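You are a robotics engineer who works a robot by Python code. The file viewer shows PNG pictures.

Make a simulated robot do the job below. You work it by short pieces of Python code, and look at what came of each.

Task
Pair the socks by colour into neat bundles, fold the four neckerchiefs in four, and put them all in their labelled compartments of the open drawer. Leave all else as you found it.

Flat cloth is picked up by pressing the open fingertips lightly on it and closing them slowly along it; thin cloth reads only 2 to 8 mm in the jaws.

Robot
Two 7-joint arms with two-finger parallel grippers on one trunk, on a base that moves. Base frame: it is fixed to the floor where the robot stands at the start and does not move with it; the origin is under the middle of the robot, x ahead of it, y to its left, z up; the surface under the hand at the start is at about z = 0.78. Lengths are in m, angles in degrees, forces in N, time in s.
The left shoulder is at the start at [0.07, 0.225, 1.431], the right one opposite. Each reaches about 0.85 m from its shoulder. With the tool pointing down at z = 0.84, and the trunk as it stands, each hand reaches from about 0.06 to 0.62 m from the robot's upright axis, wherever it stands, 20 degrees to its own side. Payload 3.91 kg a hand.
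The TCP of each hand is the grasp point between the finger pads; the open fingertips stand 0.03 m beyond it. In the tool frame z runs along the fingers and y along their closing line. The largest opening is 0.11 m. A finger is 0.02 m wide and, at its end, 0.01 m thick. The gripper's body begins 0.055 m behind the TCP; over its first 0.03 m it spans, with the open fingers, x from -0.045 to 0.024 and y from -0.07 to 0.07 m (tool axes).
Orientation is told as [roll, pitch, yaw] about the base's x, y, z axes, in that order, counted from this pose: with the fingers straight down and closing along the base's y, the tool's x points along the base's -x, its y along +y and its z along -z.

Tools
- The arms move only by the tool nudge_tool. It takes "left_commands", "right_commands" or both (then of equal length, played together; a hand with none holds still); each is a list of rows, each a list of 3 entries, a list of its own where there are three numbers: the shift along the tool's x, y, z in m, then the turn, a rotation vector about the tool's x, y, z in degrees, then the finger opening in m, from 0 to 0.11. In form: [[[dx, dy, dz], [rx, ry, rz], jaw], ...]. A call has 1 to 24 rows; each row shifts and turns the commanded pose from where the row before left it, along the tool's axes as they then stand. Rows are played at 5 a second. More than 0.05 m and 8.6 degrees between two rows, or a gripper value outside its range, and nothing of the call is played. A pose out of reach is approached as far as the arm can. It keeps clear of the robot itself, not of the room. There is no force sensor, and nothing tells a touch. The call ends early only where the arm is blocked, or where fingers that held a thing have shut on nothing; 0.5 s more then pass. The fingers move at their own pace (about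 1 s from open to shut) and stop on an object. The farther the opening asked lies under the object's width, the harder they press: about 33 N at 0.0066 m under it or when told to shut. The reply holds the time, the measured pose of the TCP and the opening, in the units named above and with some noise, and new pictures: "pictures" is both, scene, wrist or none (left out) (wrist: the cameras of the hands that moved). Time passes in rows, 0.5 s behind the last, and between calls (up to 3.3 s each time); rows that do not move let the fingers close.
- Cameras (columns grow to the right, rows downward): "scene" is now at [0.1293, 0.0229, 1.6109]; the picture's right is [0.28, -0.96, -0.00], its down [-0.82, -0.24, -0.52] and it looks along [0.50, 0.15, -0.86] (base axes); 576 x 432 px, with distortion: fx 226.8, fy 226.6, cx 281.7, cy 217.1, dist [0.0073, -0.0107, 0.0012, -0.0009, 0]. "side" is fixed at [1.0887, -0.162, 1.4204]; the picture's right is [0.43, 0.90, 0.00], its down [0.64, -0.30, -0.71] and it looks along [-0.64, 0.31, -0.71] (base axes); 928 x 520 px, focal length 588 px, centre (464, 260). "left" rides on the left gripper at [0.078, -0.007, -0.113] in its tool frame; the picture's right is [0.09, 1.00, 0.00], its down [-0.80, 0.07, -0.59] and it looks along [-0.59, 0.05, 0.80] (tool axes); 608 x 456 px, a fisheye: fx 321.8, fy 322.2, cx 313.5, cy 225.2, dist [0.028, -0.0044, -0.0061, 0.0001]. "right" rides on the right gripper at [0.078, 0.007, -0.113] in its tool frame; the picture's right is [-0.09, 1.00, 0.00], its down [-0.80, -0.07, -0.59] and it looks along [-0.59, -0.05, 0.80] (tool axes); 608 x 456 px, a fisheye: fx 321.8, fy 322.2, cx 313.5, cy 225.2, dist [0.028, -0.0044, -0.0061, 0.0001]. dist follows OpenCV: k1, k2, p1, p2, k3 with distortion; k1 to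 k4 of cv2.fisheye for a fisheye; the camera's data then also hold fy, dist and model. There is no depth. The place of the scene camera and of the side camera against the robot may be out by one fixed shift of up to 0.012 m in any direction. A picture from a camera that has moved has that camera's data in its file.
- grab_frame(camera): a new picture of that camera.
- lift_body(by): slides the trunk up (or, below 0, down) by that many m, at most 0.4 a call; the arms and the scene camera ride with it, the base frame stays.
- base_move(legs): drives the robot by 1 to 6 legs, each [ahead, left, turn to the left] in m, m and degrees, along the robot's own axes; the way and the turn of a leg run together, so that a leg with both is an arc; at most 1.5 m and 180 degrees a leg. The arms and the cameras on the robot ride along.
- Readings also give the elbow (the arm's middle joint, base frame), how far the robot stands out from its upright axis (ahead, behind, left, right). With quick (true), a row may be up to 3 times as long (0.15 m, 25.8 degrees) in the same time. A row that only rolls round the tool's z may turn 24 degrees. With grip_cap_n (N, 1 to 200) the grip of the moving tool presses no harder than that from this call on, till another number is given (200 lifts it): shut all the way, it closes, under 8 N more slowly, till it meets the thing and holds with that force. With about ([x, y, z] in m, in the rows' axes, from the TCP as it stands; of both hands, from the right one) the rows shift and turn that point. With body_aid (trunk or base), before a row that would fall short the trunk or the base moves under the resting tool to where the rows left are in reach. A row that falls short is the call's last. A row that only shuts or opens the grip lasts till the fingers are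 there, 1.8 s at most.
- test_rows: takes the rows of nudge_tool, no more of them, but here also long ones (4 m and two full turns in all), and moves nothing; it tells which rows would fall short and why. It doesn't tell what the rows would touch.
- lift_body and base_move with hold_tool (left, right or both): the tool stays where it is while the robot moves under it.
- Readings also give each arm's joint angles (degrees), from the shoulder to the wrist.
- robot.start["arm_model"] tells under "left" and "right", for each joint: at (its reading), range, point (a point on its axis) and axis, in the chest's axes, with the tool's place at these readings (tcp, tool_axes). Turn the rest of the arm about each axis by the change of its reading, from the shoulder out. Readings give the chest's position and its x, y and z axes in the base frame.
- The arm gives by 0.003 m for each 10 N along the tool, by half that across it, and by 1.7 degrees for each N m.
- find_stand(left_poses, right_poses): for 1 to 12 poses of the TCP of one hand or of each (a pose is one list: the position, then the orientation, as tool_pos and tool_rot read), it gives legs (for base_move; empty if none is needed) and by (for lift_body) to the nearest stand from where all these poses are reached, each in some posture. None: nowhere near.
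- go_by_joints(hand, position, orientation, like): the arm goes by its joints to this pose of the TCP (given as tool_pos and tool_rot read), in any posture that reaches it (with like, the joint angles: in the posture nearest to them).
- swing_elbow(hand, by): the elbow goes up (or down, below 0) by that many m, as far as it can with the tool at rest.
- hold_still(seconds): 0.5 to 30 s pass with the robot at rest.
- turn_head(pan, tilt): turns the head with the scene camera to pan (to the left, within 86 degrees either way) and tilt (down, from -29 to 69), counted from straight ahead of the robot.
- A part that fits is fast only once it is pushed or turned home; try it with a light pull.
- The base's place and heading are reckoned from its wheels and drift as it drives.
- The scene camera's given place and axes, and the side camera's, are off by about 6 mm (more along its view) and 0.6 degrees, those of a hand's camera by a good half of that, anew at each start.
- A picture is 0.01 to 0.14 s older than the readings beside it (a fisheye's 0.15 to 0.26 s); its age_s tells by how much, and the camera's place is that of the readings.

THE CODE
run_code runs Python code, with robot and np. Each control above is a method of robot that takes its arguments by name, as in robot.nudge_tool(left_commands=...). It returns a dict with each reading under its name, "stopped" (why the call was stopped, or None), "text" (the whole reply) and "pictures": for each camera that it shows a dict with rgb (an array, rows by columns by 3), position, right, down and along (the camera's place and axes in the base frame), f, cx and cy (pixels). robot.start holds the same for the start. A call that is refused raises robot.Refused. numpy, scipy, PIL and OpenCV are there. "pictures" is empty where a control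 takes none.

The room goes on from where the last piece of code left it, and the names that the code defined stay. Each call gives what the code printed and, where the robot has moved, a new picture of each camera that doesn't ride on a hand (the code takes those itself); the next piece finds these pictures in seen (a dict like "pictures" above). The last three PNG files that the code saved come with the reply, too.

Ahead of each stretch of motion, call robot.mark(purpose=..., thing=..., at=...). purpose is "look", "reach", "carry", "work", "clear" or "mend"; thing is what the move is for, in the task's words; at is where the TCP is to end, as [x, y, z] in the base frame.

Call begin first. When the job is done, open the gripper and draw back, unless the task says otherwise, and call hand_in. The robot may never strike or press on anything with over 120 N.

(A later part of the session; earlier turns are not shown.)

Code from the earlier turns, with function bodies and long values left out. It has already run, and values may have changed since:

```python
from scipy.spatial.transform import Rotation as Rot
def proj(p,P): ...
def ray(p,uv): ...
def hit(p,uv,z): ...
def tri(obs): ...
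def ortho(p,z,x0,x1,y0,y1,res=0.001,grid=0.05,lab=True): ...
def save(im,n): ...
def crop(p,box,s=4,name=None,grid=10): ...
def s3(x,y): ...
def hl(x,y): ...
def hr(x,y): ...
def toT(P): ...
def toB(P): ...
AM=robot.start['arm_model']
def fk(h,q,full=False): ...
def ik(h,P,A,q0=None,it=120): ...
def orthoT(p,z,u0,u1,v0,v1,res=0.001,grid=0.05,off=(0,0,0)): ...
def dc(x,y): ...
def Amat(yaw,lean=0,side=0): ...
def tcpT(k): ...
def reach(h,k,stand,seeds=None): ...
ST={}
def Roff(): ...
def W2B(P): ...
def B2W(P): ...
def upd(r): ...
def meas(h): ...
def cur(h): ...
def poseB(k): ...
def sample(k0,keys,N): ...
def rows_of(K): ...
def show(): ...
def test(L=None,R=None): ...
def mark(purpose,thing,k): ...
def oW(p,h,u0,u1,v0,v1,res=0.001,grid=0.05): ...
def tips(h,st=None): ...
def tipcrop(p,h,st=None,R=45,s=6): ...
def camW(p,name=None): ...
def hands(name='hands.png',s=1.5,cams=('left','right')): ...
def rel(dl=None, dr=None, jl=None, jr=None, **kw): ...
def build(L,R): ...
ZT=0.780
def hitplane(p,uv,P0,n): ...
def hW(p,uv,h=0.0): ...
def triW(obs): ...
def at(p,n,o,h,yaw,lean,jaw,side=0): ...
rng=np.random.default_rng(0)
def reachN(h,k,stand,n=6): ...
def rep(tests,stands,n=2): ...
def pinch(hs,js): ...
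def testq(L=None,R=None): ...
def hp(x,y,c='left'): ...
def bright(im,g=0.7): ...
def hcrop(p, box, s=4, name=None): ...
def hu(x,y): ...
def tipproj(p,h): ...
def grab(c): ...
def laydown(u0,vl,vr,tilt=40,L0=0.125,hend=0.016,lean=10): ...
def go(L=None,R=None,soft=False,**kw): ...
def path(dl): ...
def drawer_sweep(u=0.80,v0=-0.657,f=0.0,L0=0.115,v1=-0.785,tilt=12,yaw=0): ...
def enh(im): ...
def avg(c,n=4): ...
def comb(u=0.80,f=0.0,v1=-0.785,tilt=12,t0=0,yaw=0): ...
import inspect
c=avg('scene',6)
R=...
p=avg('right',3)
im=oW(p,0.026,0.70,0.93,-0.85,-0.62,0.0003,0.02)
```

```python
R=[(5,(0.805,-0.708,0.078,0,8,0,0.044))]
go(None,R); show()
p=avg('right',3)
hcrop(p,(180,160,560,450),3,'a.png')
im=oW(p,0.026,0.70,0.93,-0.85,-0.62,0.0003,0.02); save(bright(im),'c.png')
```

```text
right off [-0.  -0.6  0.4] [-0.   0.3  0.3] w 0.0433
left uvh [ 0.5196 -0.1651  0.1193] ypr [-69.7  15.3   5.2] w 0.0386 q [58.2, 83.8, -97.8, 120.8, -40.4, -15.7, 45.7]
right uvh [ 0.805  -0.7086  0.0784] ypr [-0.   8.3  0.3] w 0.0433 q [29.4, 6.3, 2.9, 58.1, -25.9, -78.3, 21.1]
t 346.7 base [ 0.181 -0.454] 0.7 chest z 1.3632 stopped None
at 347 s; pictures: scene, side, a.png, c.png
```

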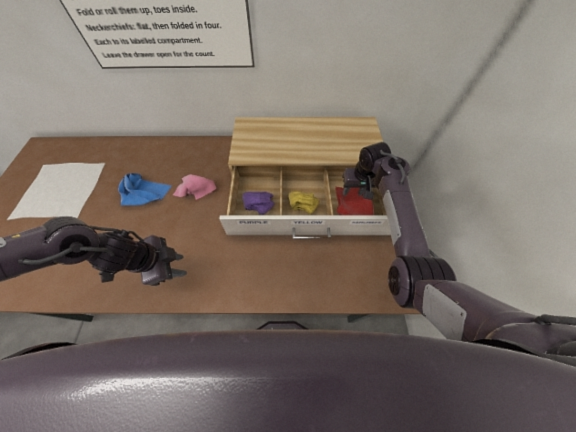

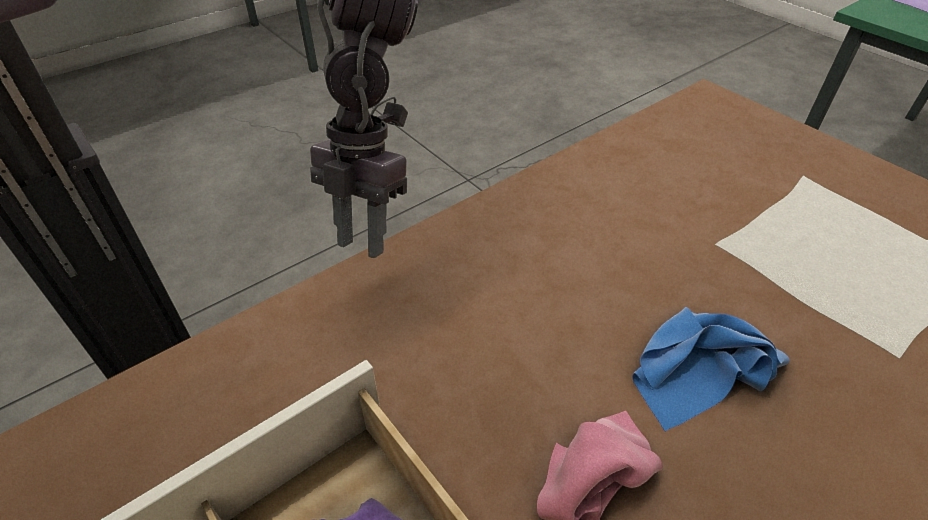

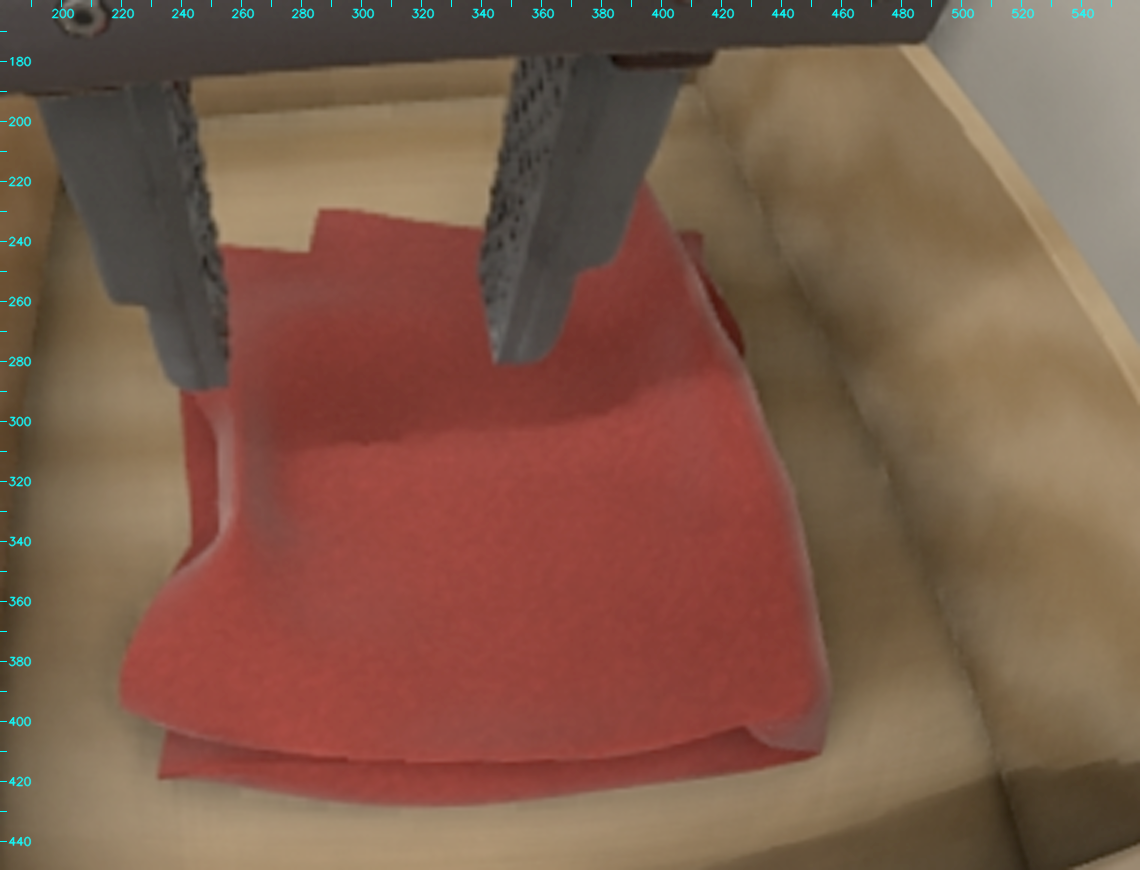

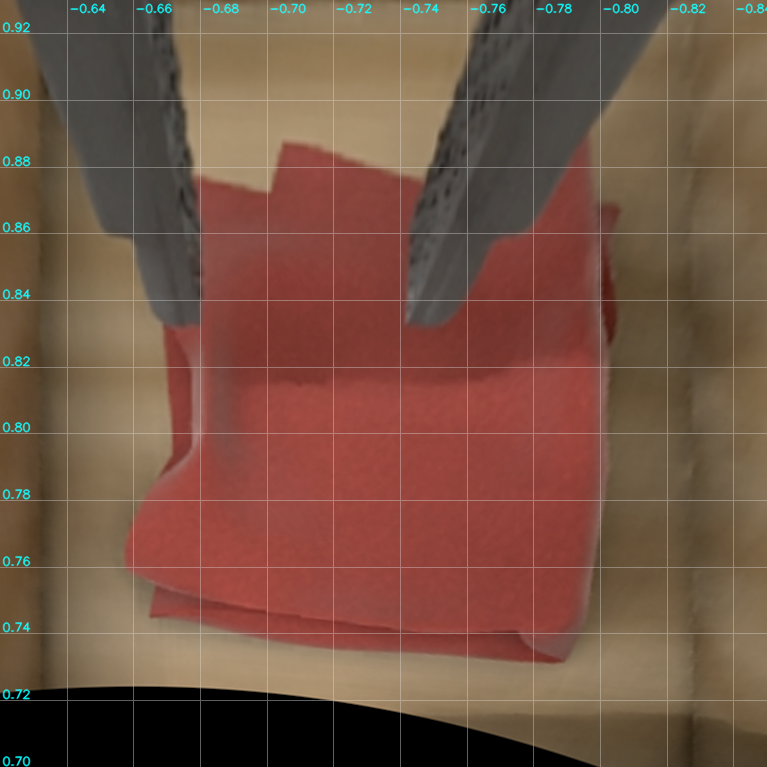

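```python
for h in ('left','right'):
    print(h,AM[h]['range']); print(np.round(AM[h]['point'],3).tolist())
def fam(h,k,stand,n=14):
    u0,v0,hd,zc=stand
    P,A=tcpT(k); Rb=Rot.from_euler('z',hd,degrees=True).as_matrix()
    Pc=Rb.T@(P-[u0,v0,zc])-[0.007,0,0]; Ac=Rb.T@A
    rg=np.array(AM[h]['range']); out=[]
    s=1 if h=='left' else -1
    seeds=[AM[h]['at'],[50,50,-100*s,95,-35*s,-20,50*s],[25,10,0,60,20*s,-70,-20*s],[25,10,0,60,20*s,-70,70*s],[30,30,-40*s,70,0,-50,70*s]]+[rng.uniform(rg[:,0],rg[:,1]) for _ in range(n)]
    for q0 in seeds:
        q,e=ik(h,Pc,Ac,q0,60)
        if e<1e-3:
            pts=fk(h,q,True)[2]; el=Rb@(pts[3]+[0.007,0,0])+[u0,v0,zc-ZT]
            out.append((el.round(2).tolist(),q.round(0).tolist()))
    out.sort(key=lambda x:x[0][1])
    return out
print(B2W(ST['left_elbow']),B2W(ST['right_elbow']))
for stand in [(0.27,-0.60,0,1.36),(0.27,-0.56,-15,1.36)]:
    print(stand)
    for h,k in [('left',(0.835,-0.68,0.045,-90,14,0,0)),('right',(0.835,-0.78,0.045,90,14,0,0)),('left',(0.70,-0.68,0.26,-90,14,0,0)),('right',(0.70,-0.78,0.26,90,14,0,0))]:
        o=fam(h,k,stand); print(' ',h,k[:3],len(o))
        for x in o[:1]+o[len(o)//2:len(o)//2+1]+o[-1:]: print('     ',x)
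```

```text
left [[-66.0, 170.0], [-23.0, 147.0], [-147.0, 147.0], [2.0, 144.0], [-84.0, 84.0], [-115.0, 115.0], [-172.0, 172.0]]
[[0.066, 0.154, 0.0], [0.066, 0.224, 0.001], [0.08, 0.226, -0.088], [0.131, 0.238, -0.292], [0.406, 0.315, -0.277], [0.48, 0.326, -0.268], [0.48, 0.326, -0.323]]
right [[-66.0, 170.0], [-23.0, 147.0], [-147.0, 147.0], [2.0, 144.0], [-84.0, 84.0], [-115.0, 115.0], [-172.0, 172.0]]
[[0.066, -0.156, 0.0], [0.066, -0.226, 0.0], [0.066, -0.224, -0.09], [0.087, -0.212, -0.299], [0.357, -0.131, -0.25], [0.424, -0.103, -0.232], [0.424, -0.103, -0.287]]
[0.2876353  0.06819775 1.333     ] [ 0.41659225 -0.71089795  1.114     ]
(0.27, -0.6, 0, 1.36)
  left (0.835, -0.68, 0.045) 11
      ([0.59, -0.5, 0.46], [66.0, -21.0, -130.0, 14.0, -46.0, 31.0, 55.0])
      ([0.59, -0.48, 0.45], [58.0, -18.0, -37.0, 4.0, -47.0, -41.0, -16.0])
      ([0.53, -0.47, 0.37], [38.0, -17.0, -13.0, 33.0, -22.0, -68.0, -48.0])
  right (0.835, -0.78, 0.045) 14
      ([0.6, -0.94, 0.47], [67.0, 26.0, -99.0, 50.0, -56.0, 9.0, 25.0])
      ([0.51, -0.85, 0.33], [31.0, 4.0, 8.0, 49.0, -59.0, -75.0, -41.0])
      ([0.63, -0.78, 0.53], [83.0, -11.0, 145.0, 53.0, 49.0, 15.0, 127.0])
  left (0.7, -0.68, 0.26) 4
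      ([0.63, -0.33, 0.52], [78.0, 12.0, -82.0, 92.0, -81.0, -8.0, 77.0])
      ([0.63, -0.33, 0.52], [78.0, 12.0, -82.0, 92.0, -82.0, -9.0, 77.0])
      ([0.63, -0.33, 0.52], [78.0, 12.0, -82.0, 92.0, -82.0, -9.0, 77.0])
  right (0.7, -0.78, 0.26) 2
      ([0.52, -1.07, 0.58], [93.0, 58.0, -100.0, 114.0, -71.0, 6.0, 56.0])
      ([0.52, -1.05, 0.66], [-64.0, 128.0, 50.0, 116.0, -54.0, 13.0, 62.0])
      ([0.52, -1.05, 0.66], [-64.0, 128.0, 50.0, 116.0, -54.0, 13.0, 62.0])
(0.27, -0.56, -15, 1.36)
  left (0.835, -0.68, 0.045) 13
      ([0.51, -0.5, 0.34], [27.0, -21.0, 3.0, 53.0, 26.0, -74.0, -94.0])
      ([0.68, -0.43, 0.49], [75.0, 5.0, -123.0, 49.0, -40.0, 15.0, 69.0])
      ([0.61, -0.41, 0.38], [45.0, 4.0, -38.0, 39.0, -60.0, -45.0, 10.0])
  right (0.835, -0.78, 0.045) 9
      ([0.54, -0.84, 0.43], [55.0, -4.0, -13.0, 9.0, -45.0, -57.0, -54.0])
      ([0.52, -0.83, 0.4], [48.0, -5.0, -4.0, 22.0, -39.0, -67.0, -62.0])
      ([0.49, -0.79, 0.37], [40.0, -13.0, 7.0, 35.0, 1.0, -78.0, -103.0])
  left (0.7, -0.68, 0.26) 4
      ([0.65, -0.4, 0.74], [125.0, 8.0, -140.0, 109.0, -26.0, 16.0, 114.0])
      ([0.69, -0.32, 0.52], [77.0, 26.0, -81.0, 101.0, -81.0, -10.0, 88.0])
      ([0.69, -0.32, 0.52], [77.0, 26.0, -80.0, 101.0, -82.0, -11.0, 88.0])
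  right (0.7, -0.78, 0.26) 4
      ([0.47, -1.03, 0.54], [81.0, 39.0, -84.0, 96.0, -82.0, 4.0, 42.0])
      ([0.48, -0.99, 0.69], [117.0, 29.0, -134.0, 103.0, -44.0, 24.0, 59.0])
      ([0.49, -0.96, 0.72], [124.0, 23.0, -144.0, 104.0, -31.0, 28.0, 65.0])
at 347 s; pictures: none, as the robot has not moved
```

```python
c=avg('scene',6)
save(bright(crop(c,(220,290,460,350),5),0.55),'a.png')
for z in (0.0,0.1,0.2):
    print(z,[hW(c,uv,z-ZT).tolist() for uv in [(265,321.5),(301,321.5),(257,329),(309,329),(348,320),(349,315),(92,316),(92,320)]])
s=avg('side',3); save(bright(crop(s,(0,0,330,440),2.5,grid=20),0.5),'b.png')
```

```text
0.0 [[0.4503, -0.3482], [0.4525, -0.5711], [0.4082, -0.3015], [0.4114, -0.6186], [0.4642, -0.8634], [0.493, -0.8736], [0.47, 0.7362], [0.4471, 0.7265]]
0.1 [[0.4413, -0.3549], [0.4434, -0.5633], [0.4019, -0.3112], [0.4049, -0.6077], [0.4543, -0.8367], [0.4812, -0.8462], [0.4597, 0.6592], [0.4383, 0.6501]]
0.2 [[0.4322, -0.3616], [0.4342, -0.5555], [0.3956, -0.3209], [0.3984, -0.5969], [0.4443, -0.81], [0.4694, -0.8188], [0.4494, 0.5821], [0.4295, 0.5737]]
at 347 s; pictures: a.png, b.png
```

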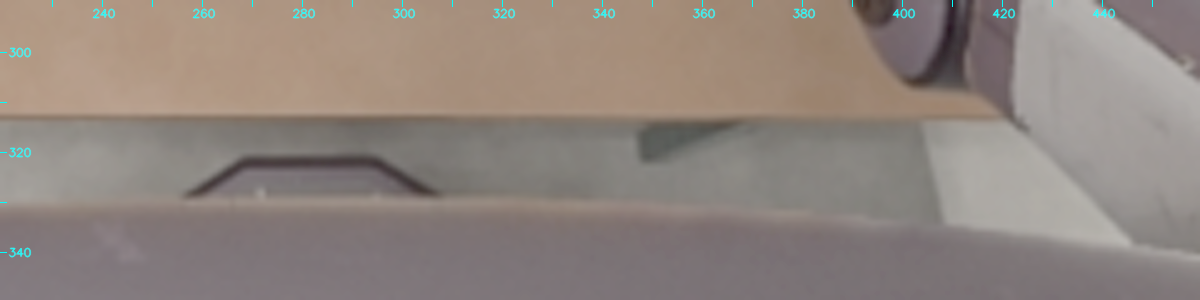

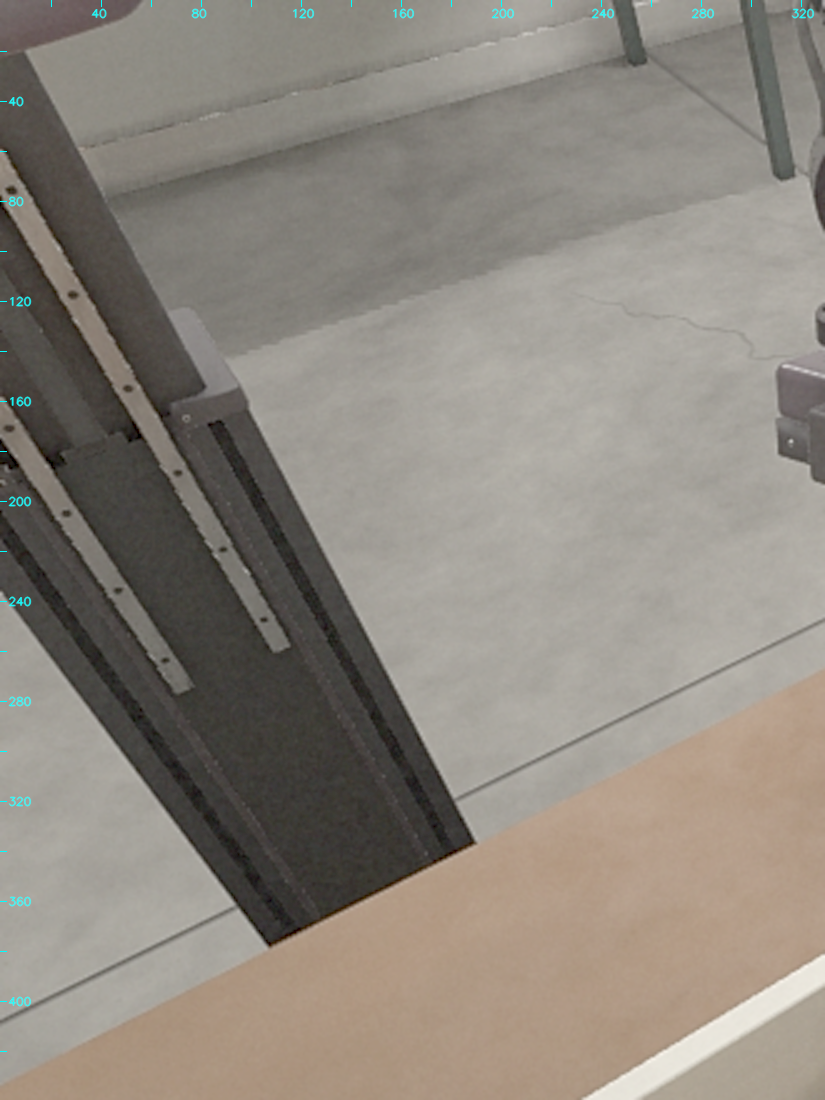

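```python
cs=camW(s)
for uv in [(93,268),(148,357),(36,180)]:
    d=ray(cs,np.array(uv,float)); o=np.array(cs['position']); t=(-0.454-o[1])/d[1]; print((o+t*d).round(3))
def best(h,k,stand,n=6):
    o=fam(h,k,stand,n)
    if not o: return 'NONE'
    rg=np.array(AM[h]['range'])
    m=[min((np.array(q)-rg[:,0]).min(),(rg[:,1]-np.array(q)).min()) for _,q in o]
    i=int(np.argmax(m)); return 'n%d margin %d el %s q %s'%(len(o),m[i],o[i][0],[int(x) for x in o[i][1]])
T=[('left',(0.835,-0.68,0.045,-90,14,0,0)),('right',(0.835,-0.78,0.045,90,14,0,0)),('left',(0.715,-0.68,0.15,-90,14,0,0)),('right',(0.715,-0.78,0.15,90,14,0,0)),('left',(0.68,-0.68,0.25,-90,14,0,0)),('right',(0.68,-0.78,0.25,90,14,0,0))]
for stand in [(0.29,-0.59,-8,1.36),(0.29,-0.59,-8,1.40)]:
    print(stand)
    for h,k in T: print('  ',h,k[:3],best(h,k,stand))
```

```text
Traceback (most recent call last):
  File "code95", line 3, in <module>
    d=ray(cs,np.array(uv,float)); o=np.array(cs['position']); t=(-0.454-o[1])/d[1]; print((o+t*d).round(3))
                                                                              ~^^^
IndexError: index 1 is out of bounds for axis 0 with size 1
at 347 s; pictures: none, as the robot has not moved
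```

```python
for uv in [(93,268),(148,357),(36,180)]:
    d=np.ravel(ray(cs,np.array(uv,float))); o=np.array(cs['position']); t=(-0.454-o[1])/d[1]; print((o+t*d).round(3))
def best(h,k,stand,n=6):
    o=fam(h,k,stand,n)
    if not o: return 'NONE'
    rg=np.array(AM[h]['range'])
    m=[min((np.array(q)-rg[:,0]).min(),(rg[:,1]-np.array(q)).min()) for _,q in o]
    i=int(np.argmax(m)); return 'n%d margin %d el %s q %s'%(len(o),m[i],o[i][0],[int(x) for x in o[i][1]])
T=[('left',(0.835,-0.68,0.045,-90,14,0,0)),('right',(0.835,-0.78,0.045,90,14,0,0)),('left',(0.715,-0.68,0.15,-90,14,0,0)),('right',(0.715,-0.78,0.15,90,14,0,0)),('left',(0.68,-0.68,0.25,-90,14,0,0)),('right',(0.68,-0.78,0.25,90,14,0,0))]
for stand in [(0.29,-0.59,-8,1.36),(0.29,-0.59,-8,1.40)]:
    print(stand)
    for h,k in T: print('  ',h,k[:3],best(h,k,stand))
def pair(c,phi,sep,h,lean=14,side=0,jaw=0):
    d=np.array([-np.sin(np.radians(phi)),np.cos(np.radians(phi))])*sep/2
    return (c[0]+d[0],c[1]+d[1],h,-90+phi,lean,side,jaw),(c[0]-d[0],c[1]-d[1],h,90+phi,lean,-side,jaw)
for phi in (45,-45):
  for stand in [(0.18,0,0,1.36)]:
    for sep,hh,sd in((0.1,0.002,0),(0.1,0.16,0),(0.21,0.002,0),(0.21,0.15,0),(0.21,0.016,40)):
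        l,r=pair((0.6,0),phi,sep,hh,12,sd)
        print(phi,sep,hh,sd,'L',best('left',l,stand,3),'| R',best('right',r,stand,3))
```

```text
[ 0.211 -0.454  0.8  ]
[ 0.252 -0.454  0.622]
[ 0.226 -0.454  0.97 ]
(0.29, -0.59, -8, 1.36)
   left (0.835, -0.68, 0.045) n8 margin 27 el [0.66, -0.42, 0.45] q [64, 4, -96, 43, -56, -2, 45]
   right (0.835, -0.78, 0.045) n10 margin 20 el [0.53, -0.87, 0.36] q [38, 4, -10, 40, -64, -64, -32]
   left (0.715, -0.68, 0.15) n6 margin 30 el [0.69, -0.35, 0.54] q [84, 18, -111, 94, -54, -6, 83]
   right (0.715, -0.78, 0.15) n5 margin 2 el [0.38, -0.73, 0.3] q [4, -21, 12, 103, -26, -109, -83]
   left (0.68, -0.68, 0.25) n4 margin 4 el [0.68, -0.32, 0.52] q [76, 22, -84, 106, -80, -12, 89]
   right (0.68, -0.78, 0.25) n2 margin 2 el [0.52, -1.01, 0.72] q [-54, 145, 35, 119, -35, 17, 69]
(0.29, -0.59, -8, 1.4)
   left (0.835, -0.68, 0.045) n6 margin 20 el [0.64, -0.45, 0.47] q [60, -3, -99, 30, -52, 2, 40]
   right (0.835, -0.78, 0.045) n9 margin 27 el [0.54, -0.87, 0.41] q [41, 4, -17, 29, -55, -55, -39]
   left (0.715, -0.68, 0.15) n7 margin 20 el [0.66, -0.33, 0.49] q [63, 20, -91, 87, -64, -20, 67]
   right (0.715, -0.78, 0.15) n5 margin 13 el [0.57, -1.01, 0.63] q [95, 32, -134, 97, -37, 8, 55]
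   left (0.68, -0.68, 0.25) n7 margin 8 el [0.39, -0.46, 0.33] q [-2, -14, -26, 111, -4, -107, -52]
   right (0.68, -0.78, 0.25) n1 margin 2 el [0.49, -1.06, 0.53] q [62, 49, -72, 110, -82, -9, 48]
45 0.1 0.002 0 L n7 margin 36 el [0.45, 0.35, 0.39] q [45, 28, -91, 89, -48, -38, 88] | R n6 margin 18 el [0.37, -0.2, 0.31] q [20, -5, -11, 57, -56, -79, -68]
45 0.1 0.16 0 L n5 margin 18 el [0.21, 0.19, 0.28] q [-12, -4, -20, 117, -21, -97, -6] | R n5 margin 2 el [0.52, -0.31, 0.48] q [69, 21, -84, 79, -82, -7, 11]
45 0.21 0.002 0 L n7 margin 42 el [0.44, 0.39, 0.41] q [49, 36, -101, 99, -42, -38, 90] | R n5 margin 20 el [0.41, -0.21, 0.32] q [27, -3, -8, 48, -55, -77, -73]
45 0.21 0.15 0 L n6 margin 19 el [0.16, 0.2, 0.3] q [-22, -3, -15, 125, -23, -94, -10] | R n4 margin 2 el [0.37, -0.12, 0.32] q [19, -21, 11, 81, -43, -113, -95]
45 0.21 0.016 40 L n7 margin 23 el [0.42, 0.31, 0.35] q [38, 20, -117, 92, 30, -92, 38] | R n6 margin 46 el [0.33, -0.37, 0.33] q [13, 30, -39, 78, -38, -15, -52]
-45 0.1 0.002 0 L n6 margin 28 el [0.52, 0.26, 0.45] q [65, 10, -110, 57, -56, 4, 4] | R n5 margin 36 el [0.27, -0.28, 0.29] q [-1, 13, -33, 91, -35, -67, 24]
-45 0.1 0.16 0 L n4 margin 11 el [0.53, 0.31, 0.52] q [78, 21, -99, 82, -73, 3, 16] | R n5 margin 18 el [0.22, -0.23, 0.28] q [-9, 2, -29, 117, 6, -97, -22]
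-45 0.21 0.002 0 L n6 margin 28 el [0.52, 0.25, 0.45] q [66, 9, -113, 48, -56, 11, -2] | R n4 margin 38 el [0.2, -0.3, 0.29] q [-13, 15, -26, 100, -29, -67, 13]
-45 0.21 0.15 0 L n5 margin 13 el [0.53, 0.32, 0.53] q [80, 22, -101, 74, -71, 7, 7] | R n5 margin 19 el [0.16, -0.24, 0.29] q [-21, 3, -22, 125, -2, -94, -22]
-45 0.21 0.016 40 L n6 margin 52 el [0.42, 0.41, 0.41] q [46, 41, -95, 81, -13, -2, -19] | R n4 margin 23 el [0.42, -0.32, 0.35] q [37, 21, -108, 94, -4, -92, 65]
at 347 s; pictures: none, as the robot has not moved
```

```python
for stand in [(0.27,-0.59,-6,1.38)]:
    print(stand)
    for u,hh,sd in ((0.68,0.265,25),(0.68,0.265,40),(0.715,0.15,15),(0.78,0.084,8),(0.835,0.045,0)):
        l,r=pair((u,-0.73),0,0.1,hh,13,sd)
        print(u,hh,sd,'L',best('left',l,stand,3),'| R',best('right',r,stand,3))
```

```text
(0.27, -0.59, -6, 1.38)
0.68 0.265 25 L n6 margin 20 el [0.42, -0.37, 0.3] q [6, 4, -41, 119, -30, -95, -9] | R n6 margin 9 el [0.48, -1.06, 0.7] q [-57, 131, 34, 133, -31, -21, 64]
0.68 0.265 40 L n7 margin 24 el [0.57, -0.3, 0.39] q [43, 23, -93, 120, 35, -91, -19] | R n6 margin 8 el [0.23, -0.88, 0.32] q [-20, 13, 4, 136, -57, -62, -23]
0.715 0.15 15 L n5 margin 25 el [0.44, -0.38, 0.31] q [10, 2, -32, 96, -50, -80, 2] | R n4 margin 4 el [0.34, -0.73, 0.31] q [-1, -19, 18, 105, -55, -90, -61]
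0.78 0.084 8 L n7 margin 30 el [0.63, -0.36, 0.46] q [62, 11, -94, 66, -54, -20, 53] | R n6 margin 18 el [0.41, -0.81, 0.32] q [14, -5, 9, 76, -52, -81, -52]
0.835 0.045 0 L n8 margin 15 el [0.58, -0.45, 0.41] q [46, -8, -29, 24, -45, -52, -16] | R n6 margin 28 el [0.53, -0.87, 0.39] q [43, 5, -14, 30, -56, -58, -37]
at 347 s; pictures: none, as the robot has not moved
```

```python
src=inspect.getsource(fam).replace("s=1 if h=='left' else -1","s=1").replace("seeds=[AM[h]['at'],","seeds=[AM[h]['at'],[80,25,-110,90,-50,0,50],")
exec(src)
k=(0.815,-0.686,0.0235,0,8,5,0.03)
mark('mend','red neckerchief',k)
R=[(4,(0.813,-0.688,0.048,0,8,4,0.03)),(7,(0.815,-0.686,0.031,0,8,5,0.03)),(10,k)]
# which finger is higher with side=+5?
P_,A_=tcpT(k); print('tool y axis',A_[:,1].round(3))
print(testq(None,R))
```

```text
tool y axis [-0.012  0.996  0.086]
every row is in reach
at 347 s; pictures: scene, side
```

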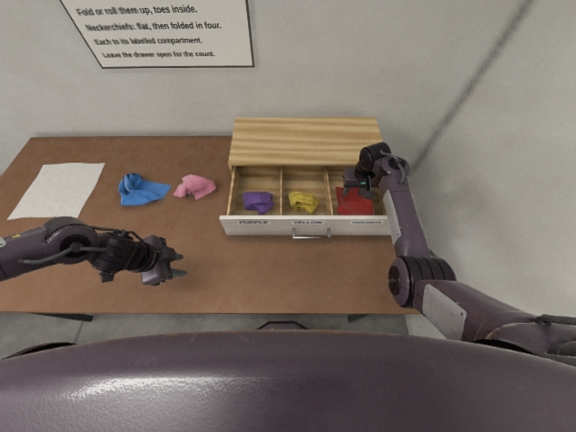

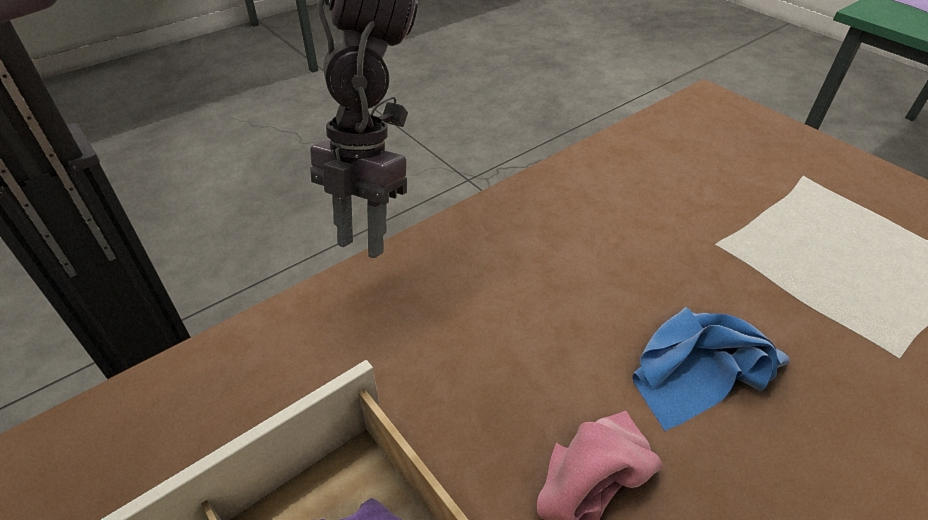

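```python
k=(0.815,-0.686,0.0238,0,8,5,0.03)
R=[(4,(0.813,-0.688,0.048,0,8,4,0.03)),(7,(0.815,-0.686,0.031,0,8,5,0.03)),(10,k)]
go(None,R)
p=grab('right'); hcrop(p,(180,160,560,450),2.5,'a.png')
pinch('r',[0.018,0.012,0]); show()
p=grab('right'); hcrop(p,(180,160,560,450),2.5,'b.png')
```

```text
right off [-0.1  0.3  1.5] [-0.2 -0.3 -0.3] w 0.0302
pinch 0.0386 0.0039 10.8
left uvh [ 0.5196 -0.1649  0.1193] ypr [-69.7  15.3   5.2] w 0.0386 q [58.2, 83.7, -97.8, 120.8, -40.5, -15.7, 45.7]
right uvh [ 0.8146 -0.6857  0.0245] ypr [0.1 7.6 4.8] w 0.0039 q [35.7, 5.3, 1.6, 39.8, -22.3, -66.6, 17.2]
t 359.8 base [ 0.181 -0.454] 0.7 chest z 1.3632 stopped None
at 360 s; pictures: scene, side, a.png, b.png
```

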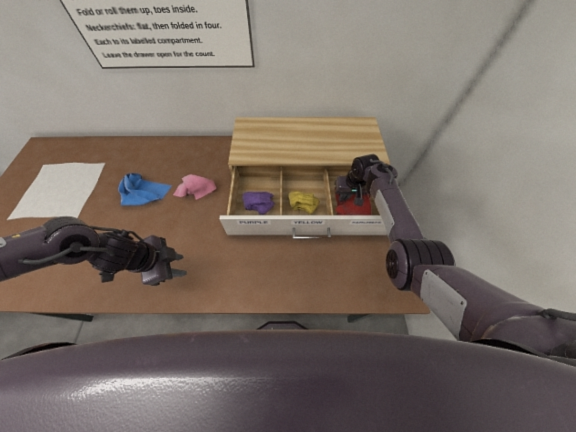

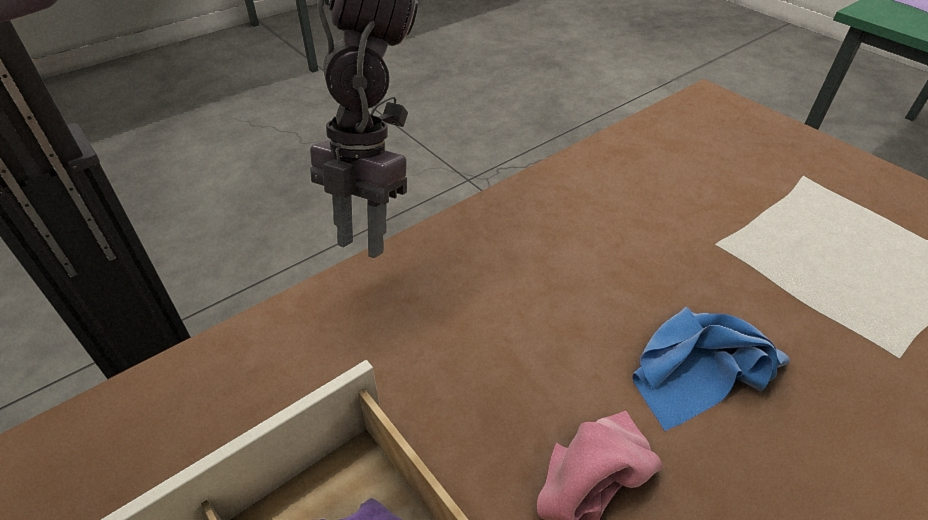

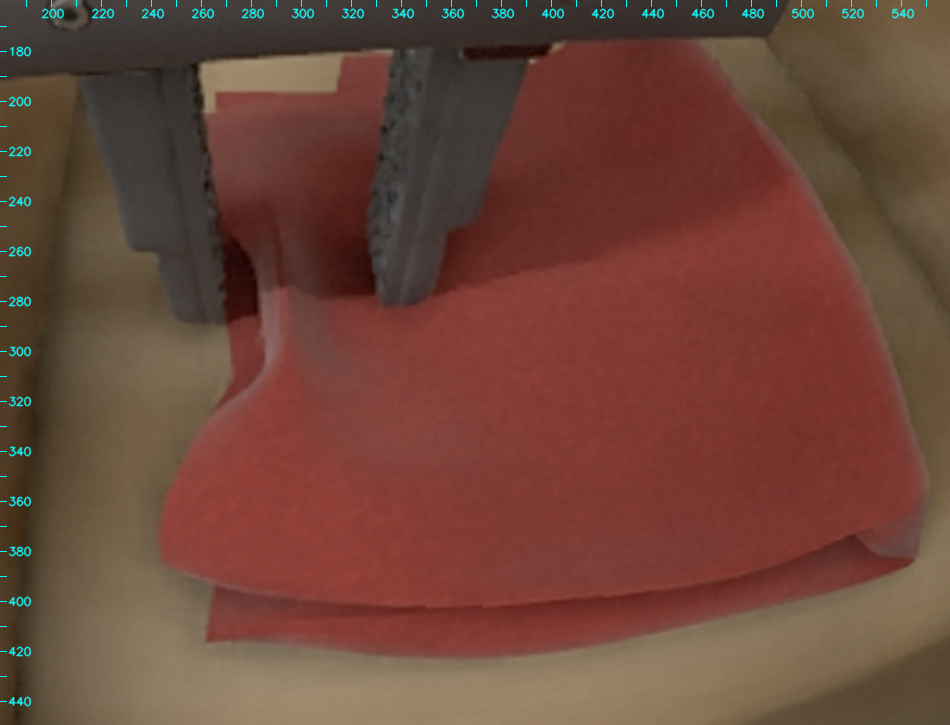

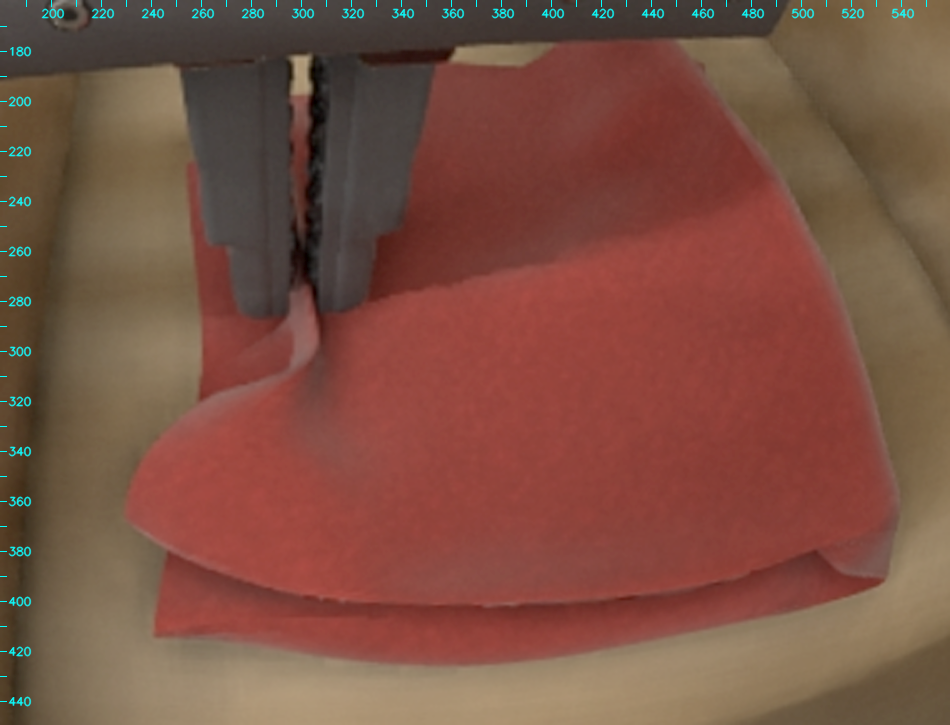

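```python
def fw(u,v,h,yaw,a,jaw=0,out=0):
    # fingers tilted forward (+u) by a degrees in the world, at any yaw; out = extra lean to the camera side
    Rm=Rot.from_euler('y',-a,degrees=True)*Rot.from_euler('ZY',[yaw,-out],degrees=True)
    y,p,s=Rm.as_euler('ZYX',degrees=True); y+=360*round((yaw-y)/360)
    return (u,v,h,y,-p,s,jaw)
R=[(3,fw(0.812,-0.70,0.06,2,9)),(7,fw(0.80,-0.735,0.135,20,18)),(11,fw(0.79,-0.73,0.21,45,30)),(15,fw(0.78,-0.705,0.285,70,42)),(19,fw(0.76,-0.69,0.35,88,52)),(24,fw(0.72,-0.67,0.40,90,58))]
print([np.round(k,2).tolist() for _,k in R])
print(testq(None,R))
```

```text
[[0.81, -0.7, 0.06, 2.02, 8.99, -0.32, 0.0], [0.8, -0.74, 0.14, 20.94, 16.88, -6.34, 0.0], [0.79, -0.73, 0.21, 49.11, 20.7, -22.21, 0.0], [0.78, -0.7, 0.28, 74.86, 13.23, -40.23, 0.0], [0.76, -0.69, 0.35, 88.77, 1.58, -51.98, 0.0], [0.72, -0.67, 0.4, 90.0, 0.0, -58.0, 0.0]]
every row is in reach
at 360 s; pictures: scene, side
```

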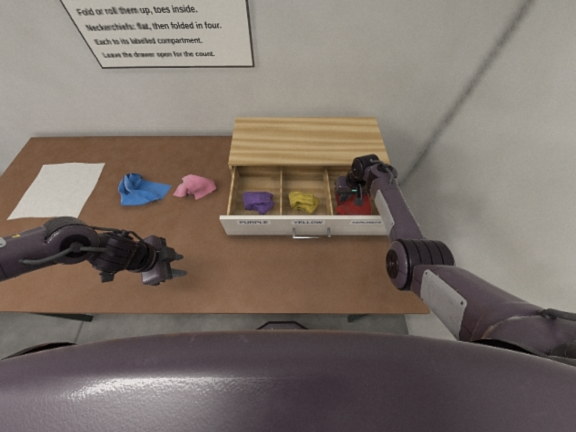

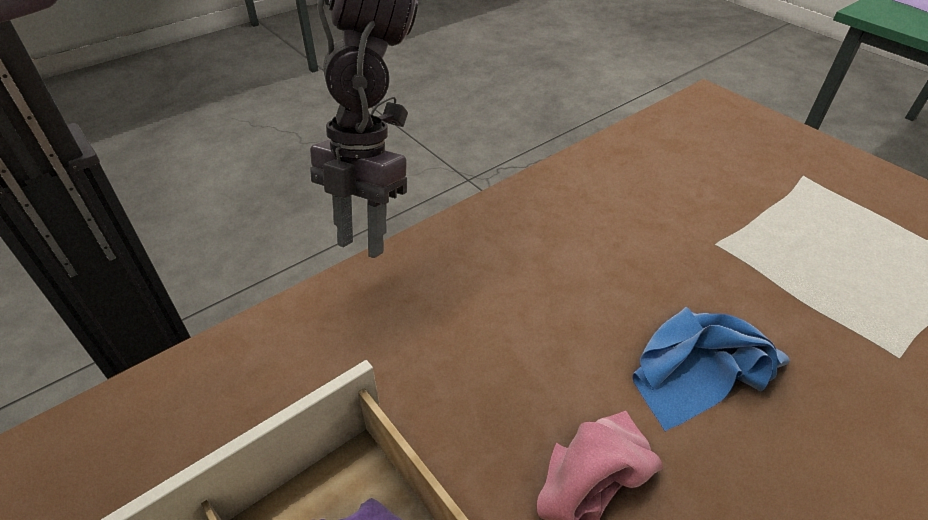

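```python
mark('mend','red neckerchief',R[-1][1])
go(None,R); show()
c=avg('scene',3); save(bright(crop(c,(280,90,460,260),6)),'a.png')
P=hands('hands.png',1.2)
```

```text
right off [-0.6 -1.9 -1.4] [0.  0.4 0.1] w 0.0036
left uvh [ 0.5197 -0.1653  0.1194] ypr [-69.8  15.2   5.3] w 0.0386 q [58.3, 83.6, -97.8, 120.6, -40.6, -15.6, 45.8]
right uvh [ 0.7194 -0.6719  0.3986] ypr [ 90.    0.4 -57.9] w 0.0036 q [9.1, 20.1, 7.1, 133.6, -73.0, -70.9, -6.6]
t 365.1 base [ 0.181 -0.454] 0.7 chest z 1.3631 stopped None
at 365 s; pictures: scene, side, a.png, hands.png
```

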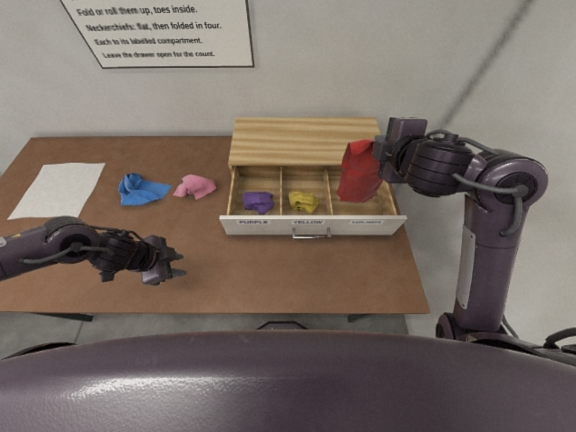

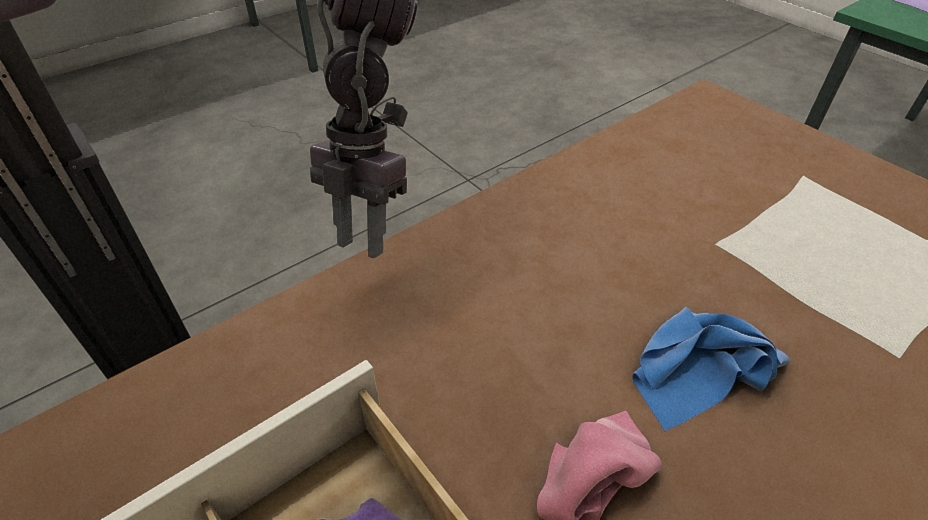

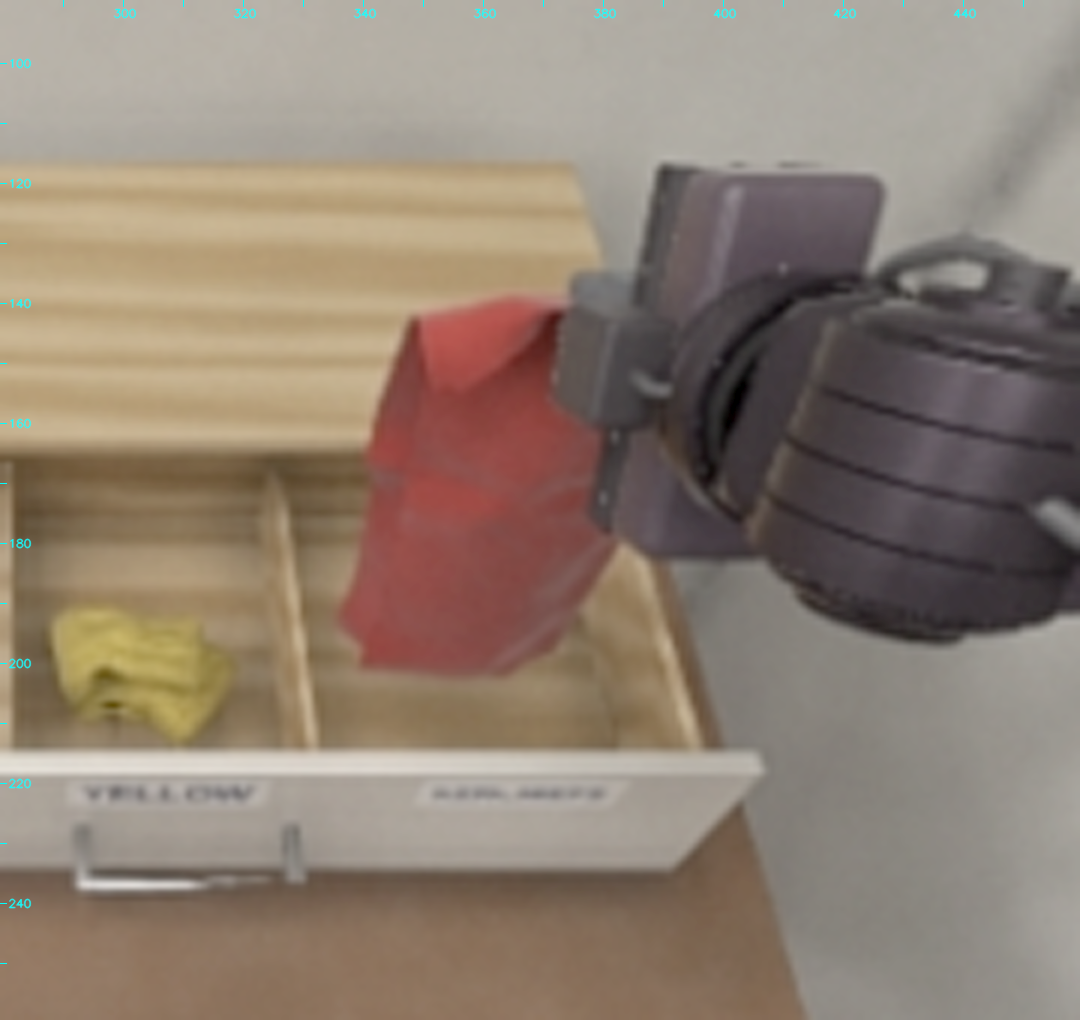

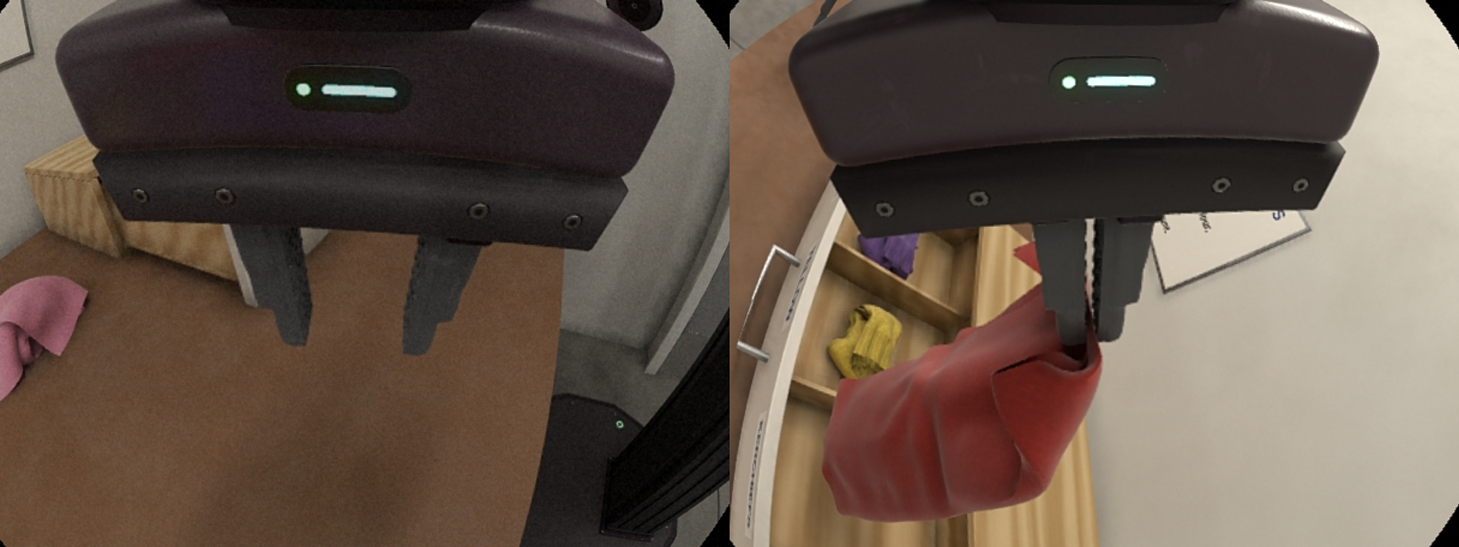

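```python
p=avg('right',5)
im=hcrop(p,(60,180,330,450),4); save(np.ascontiguousarray(np.rot90(im,1)),'a.png')
c=avg('scene',8); save(enh(bright(crop(c,(330,130,400,210),12))),'b.png')
```

```text
at 365 s; pictures: a.png, b.png
```

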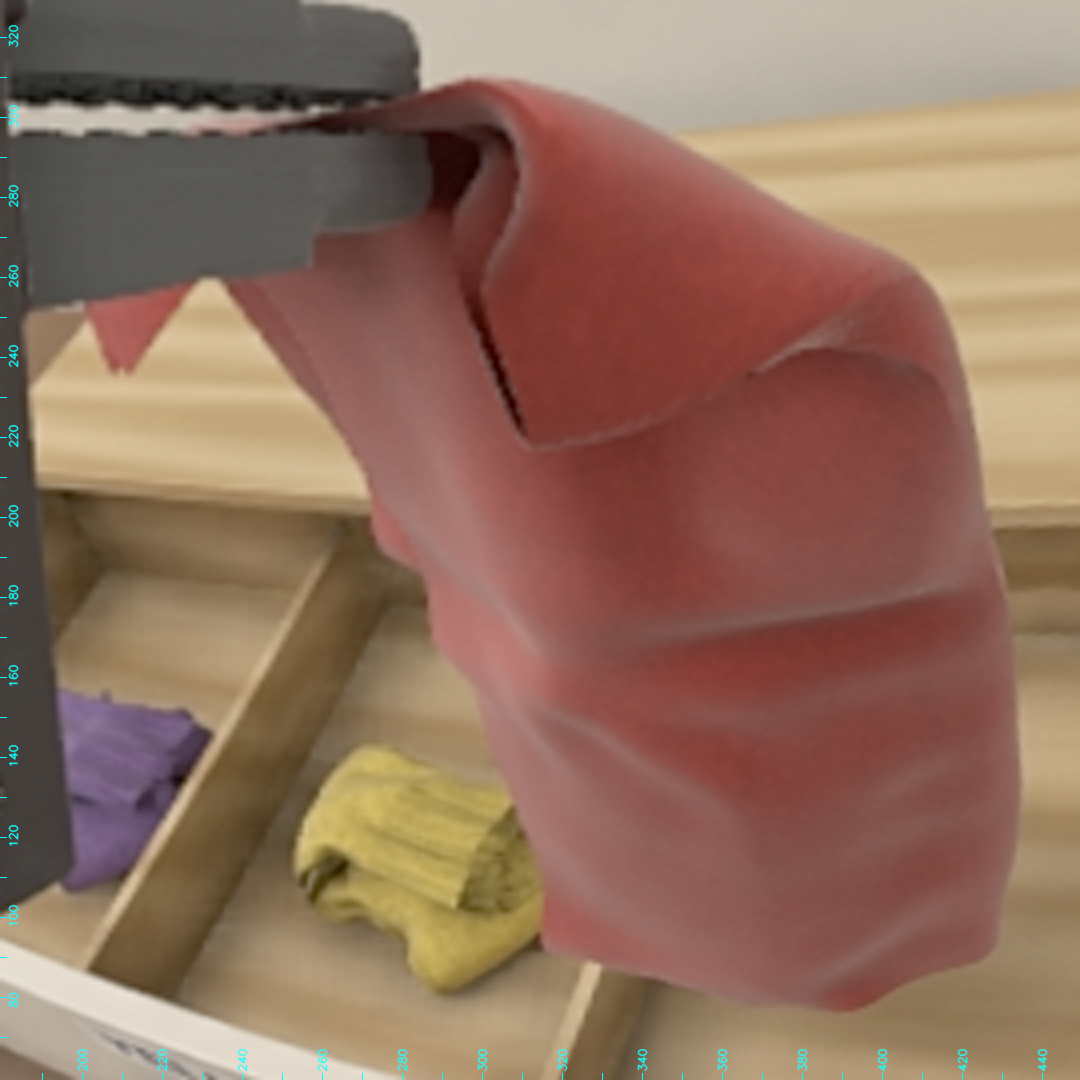

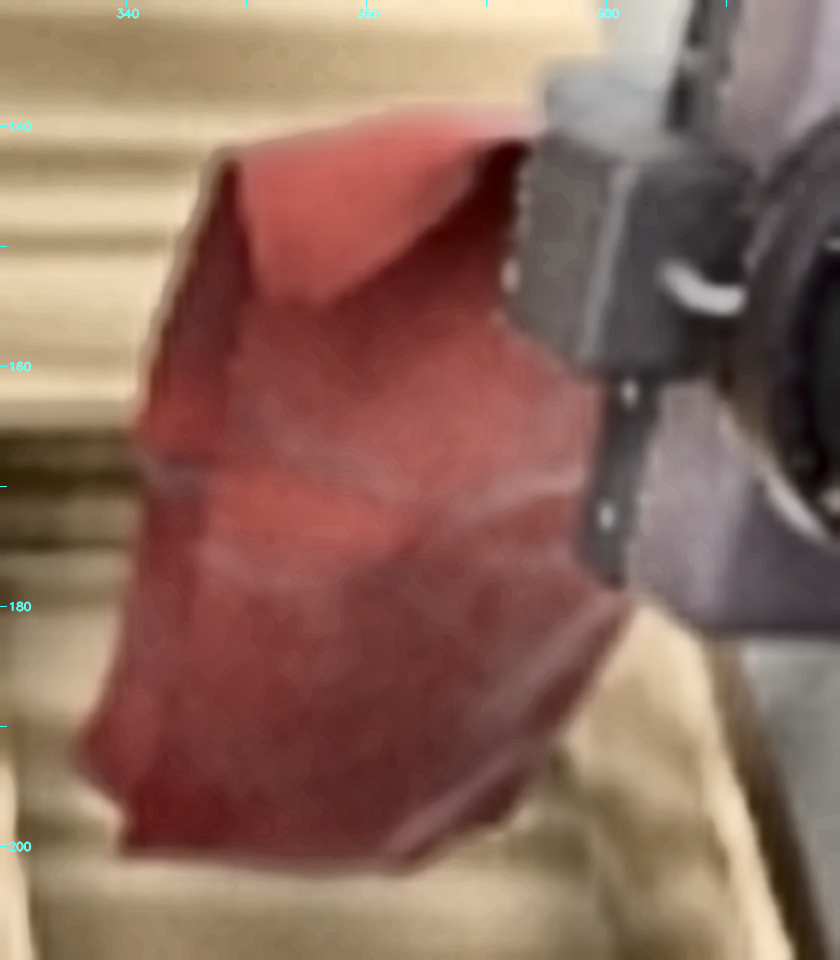

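```python
for stand in [(0.19,-0.08,0,1.363)]:
    print(stand)
    for k in [fw(0.45,-0.13,0.29,90,40),fw(0.40,-0.13,0.20,90,20),fw(0.39,-0.13,0.10,90,0),fw(0.40,-0.13,0.05,90,-10),fw(0.55,-0.13,0.04,90,-25),fw(0.70,-0.13,0.02,90,-25),fw(0.70,-0.13,0.02,90,-15)]:
        print(np.round(k,2),best('right',k,stand,3))
    for u,hh,sd in ((0.57,0.002,0),(0.57,0.16,10),(0.60,0.265,35)):
        l,r=pair((u,-0.13),0,0.1,hh,11,sd)
        print(u,hh,sd,'L',best('left',l,stand,3),'| R',best('right',r,stand,3))
```

```text
(0.19, -0.08, 0, 1.363)
[  0.45  -0.13   0.29  90.    -0.   -40.     0.  ] NONE
[  0.4   -0.13   0.2   90.    -0.   -20.     0.  ] n8 margin 5 el [0.03, -0.2, 0.43] q [-60, -17, -58, 139, 79, -28, -156]
[ 0.39 -0.13  0.1  90.   -0.    0.    0.  ] n7 margin 20 el [0.15, -0.38, 0.32] q [-27, 16, -35, 124, -38, -95, -14]
[ 4.0e-01 -1.3e-01  5.0e-02  9.0e+01 -0.0e+00  1.0e+01  0.0e+00] n5 margin 22 el [0.52, -0.38, 0.45] q [65, 19, -118, 108, -62, -23, 87]
[ 5.5e-01 -1.3e-01  4.0e-02  9.0e+01 -0.0e+00  2.5e+01  0.0e+00] n6 margin 16 el [0.54, -0.33, 0.47] q [70, 7, -117, 65, -68, 15, 60]
[ 7.0e-01 -1.3e-01  2.0e-02  9.0e+01 -0.0e+00  2.5e+01  0.0e+00] NONE
[ 7.0e-01 -1.3e-01  2.0e-02  9.0e+01 -0.0e+00  1.5e+01  0.0e+00] n5 margin 13 el [0.45, -0.25, 0.36] q [36, -10, -10, 35, -33, -86, -43]
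0.57 0.002 0 L n6 margin 33 el [0.49, 0.23, 0.41] q [54, 20, -100, 81, -51, -23, 52] | R n6 margin 36 el [0.47, -0.47, 0.43] q [55, 36, -101, 89, -48, -20, 44]
0.57 0.16 10 L n8 margin 25 el [0.55, 0.22, 0.59] q [93, 18, -122, 113, -49, -19, 90] | R n6 margin 23 el [0.49, -0.5, 0.55] q [83, 45, -112, 121, -54, -24, 69]
0.6 0.265 35 L n8 margin 16 el [0.3, 0.2, 0.29] q [5, 12, -35, 128, -57, -92, 9] | R n6 margin 7 el [0.46, -0.52, 0.51] q [70, 50, -88, 137, -73, -52, 80]
at 365 s; pictures: none, as the robot has not moved
```

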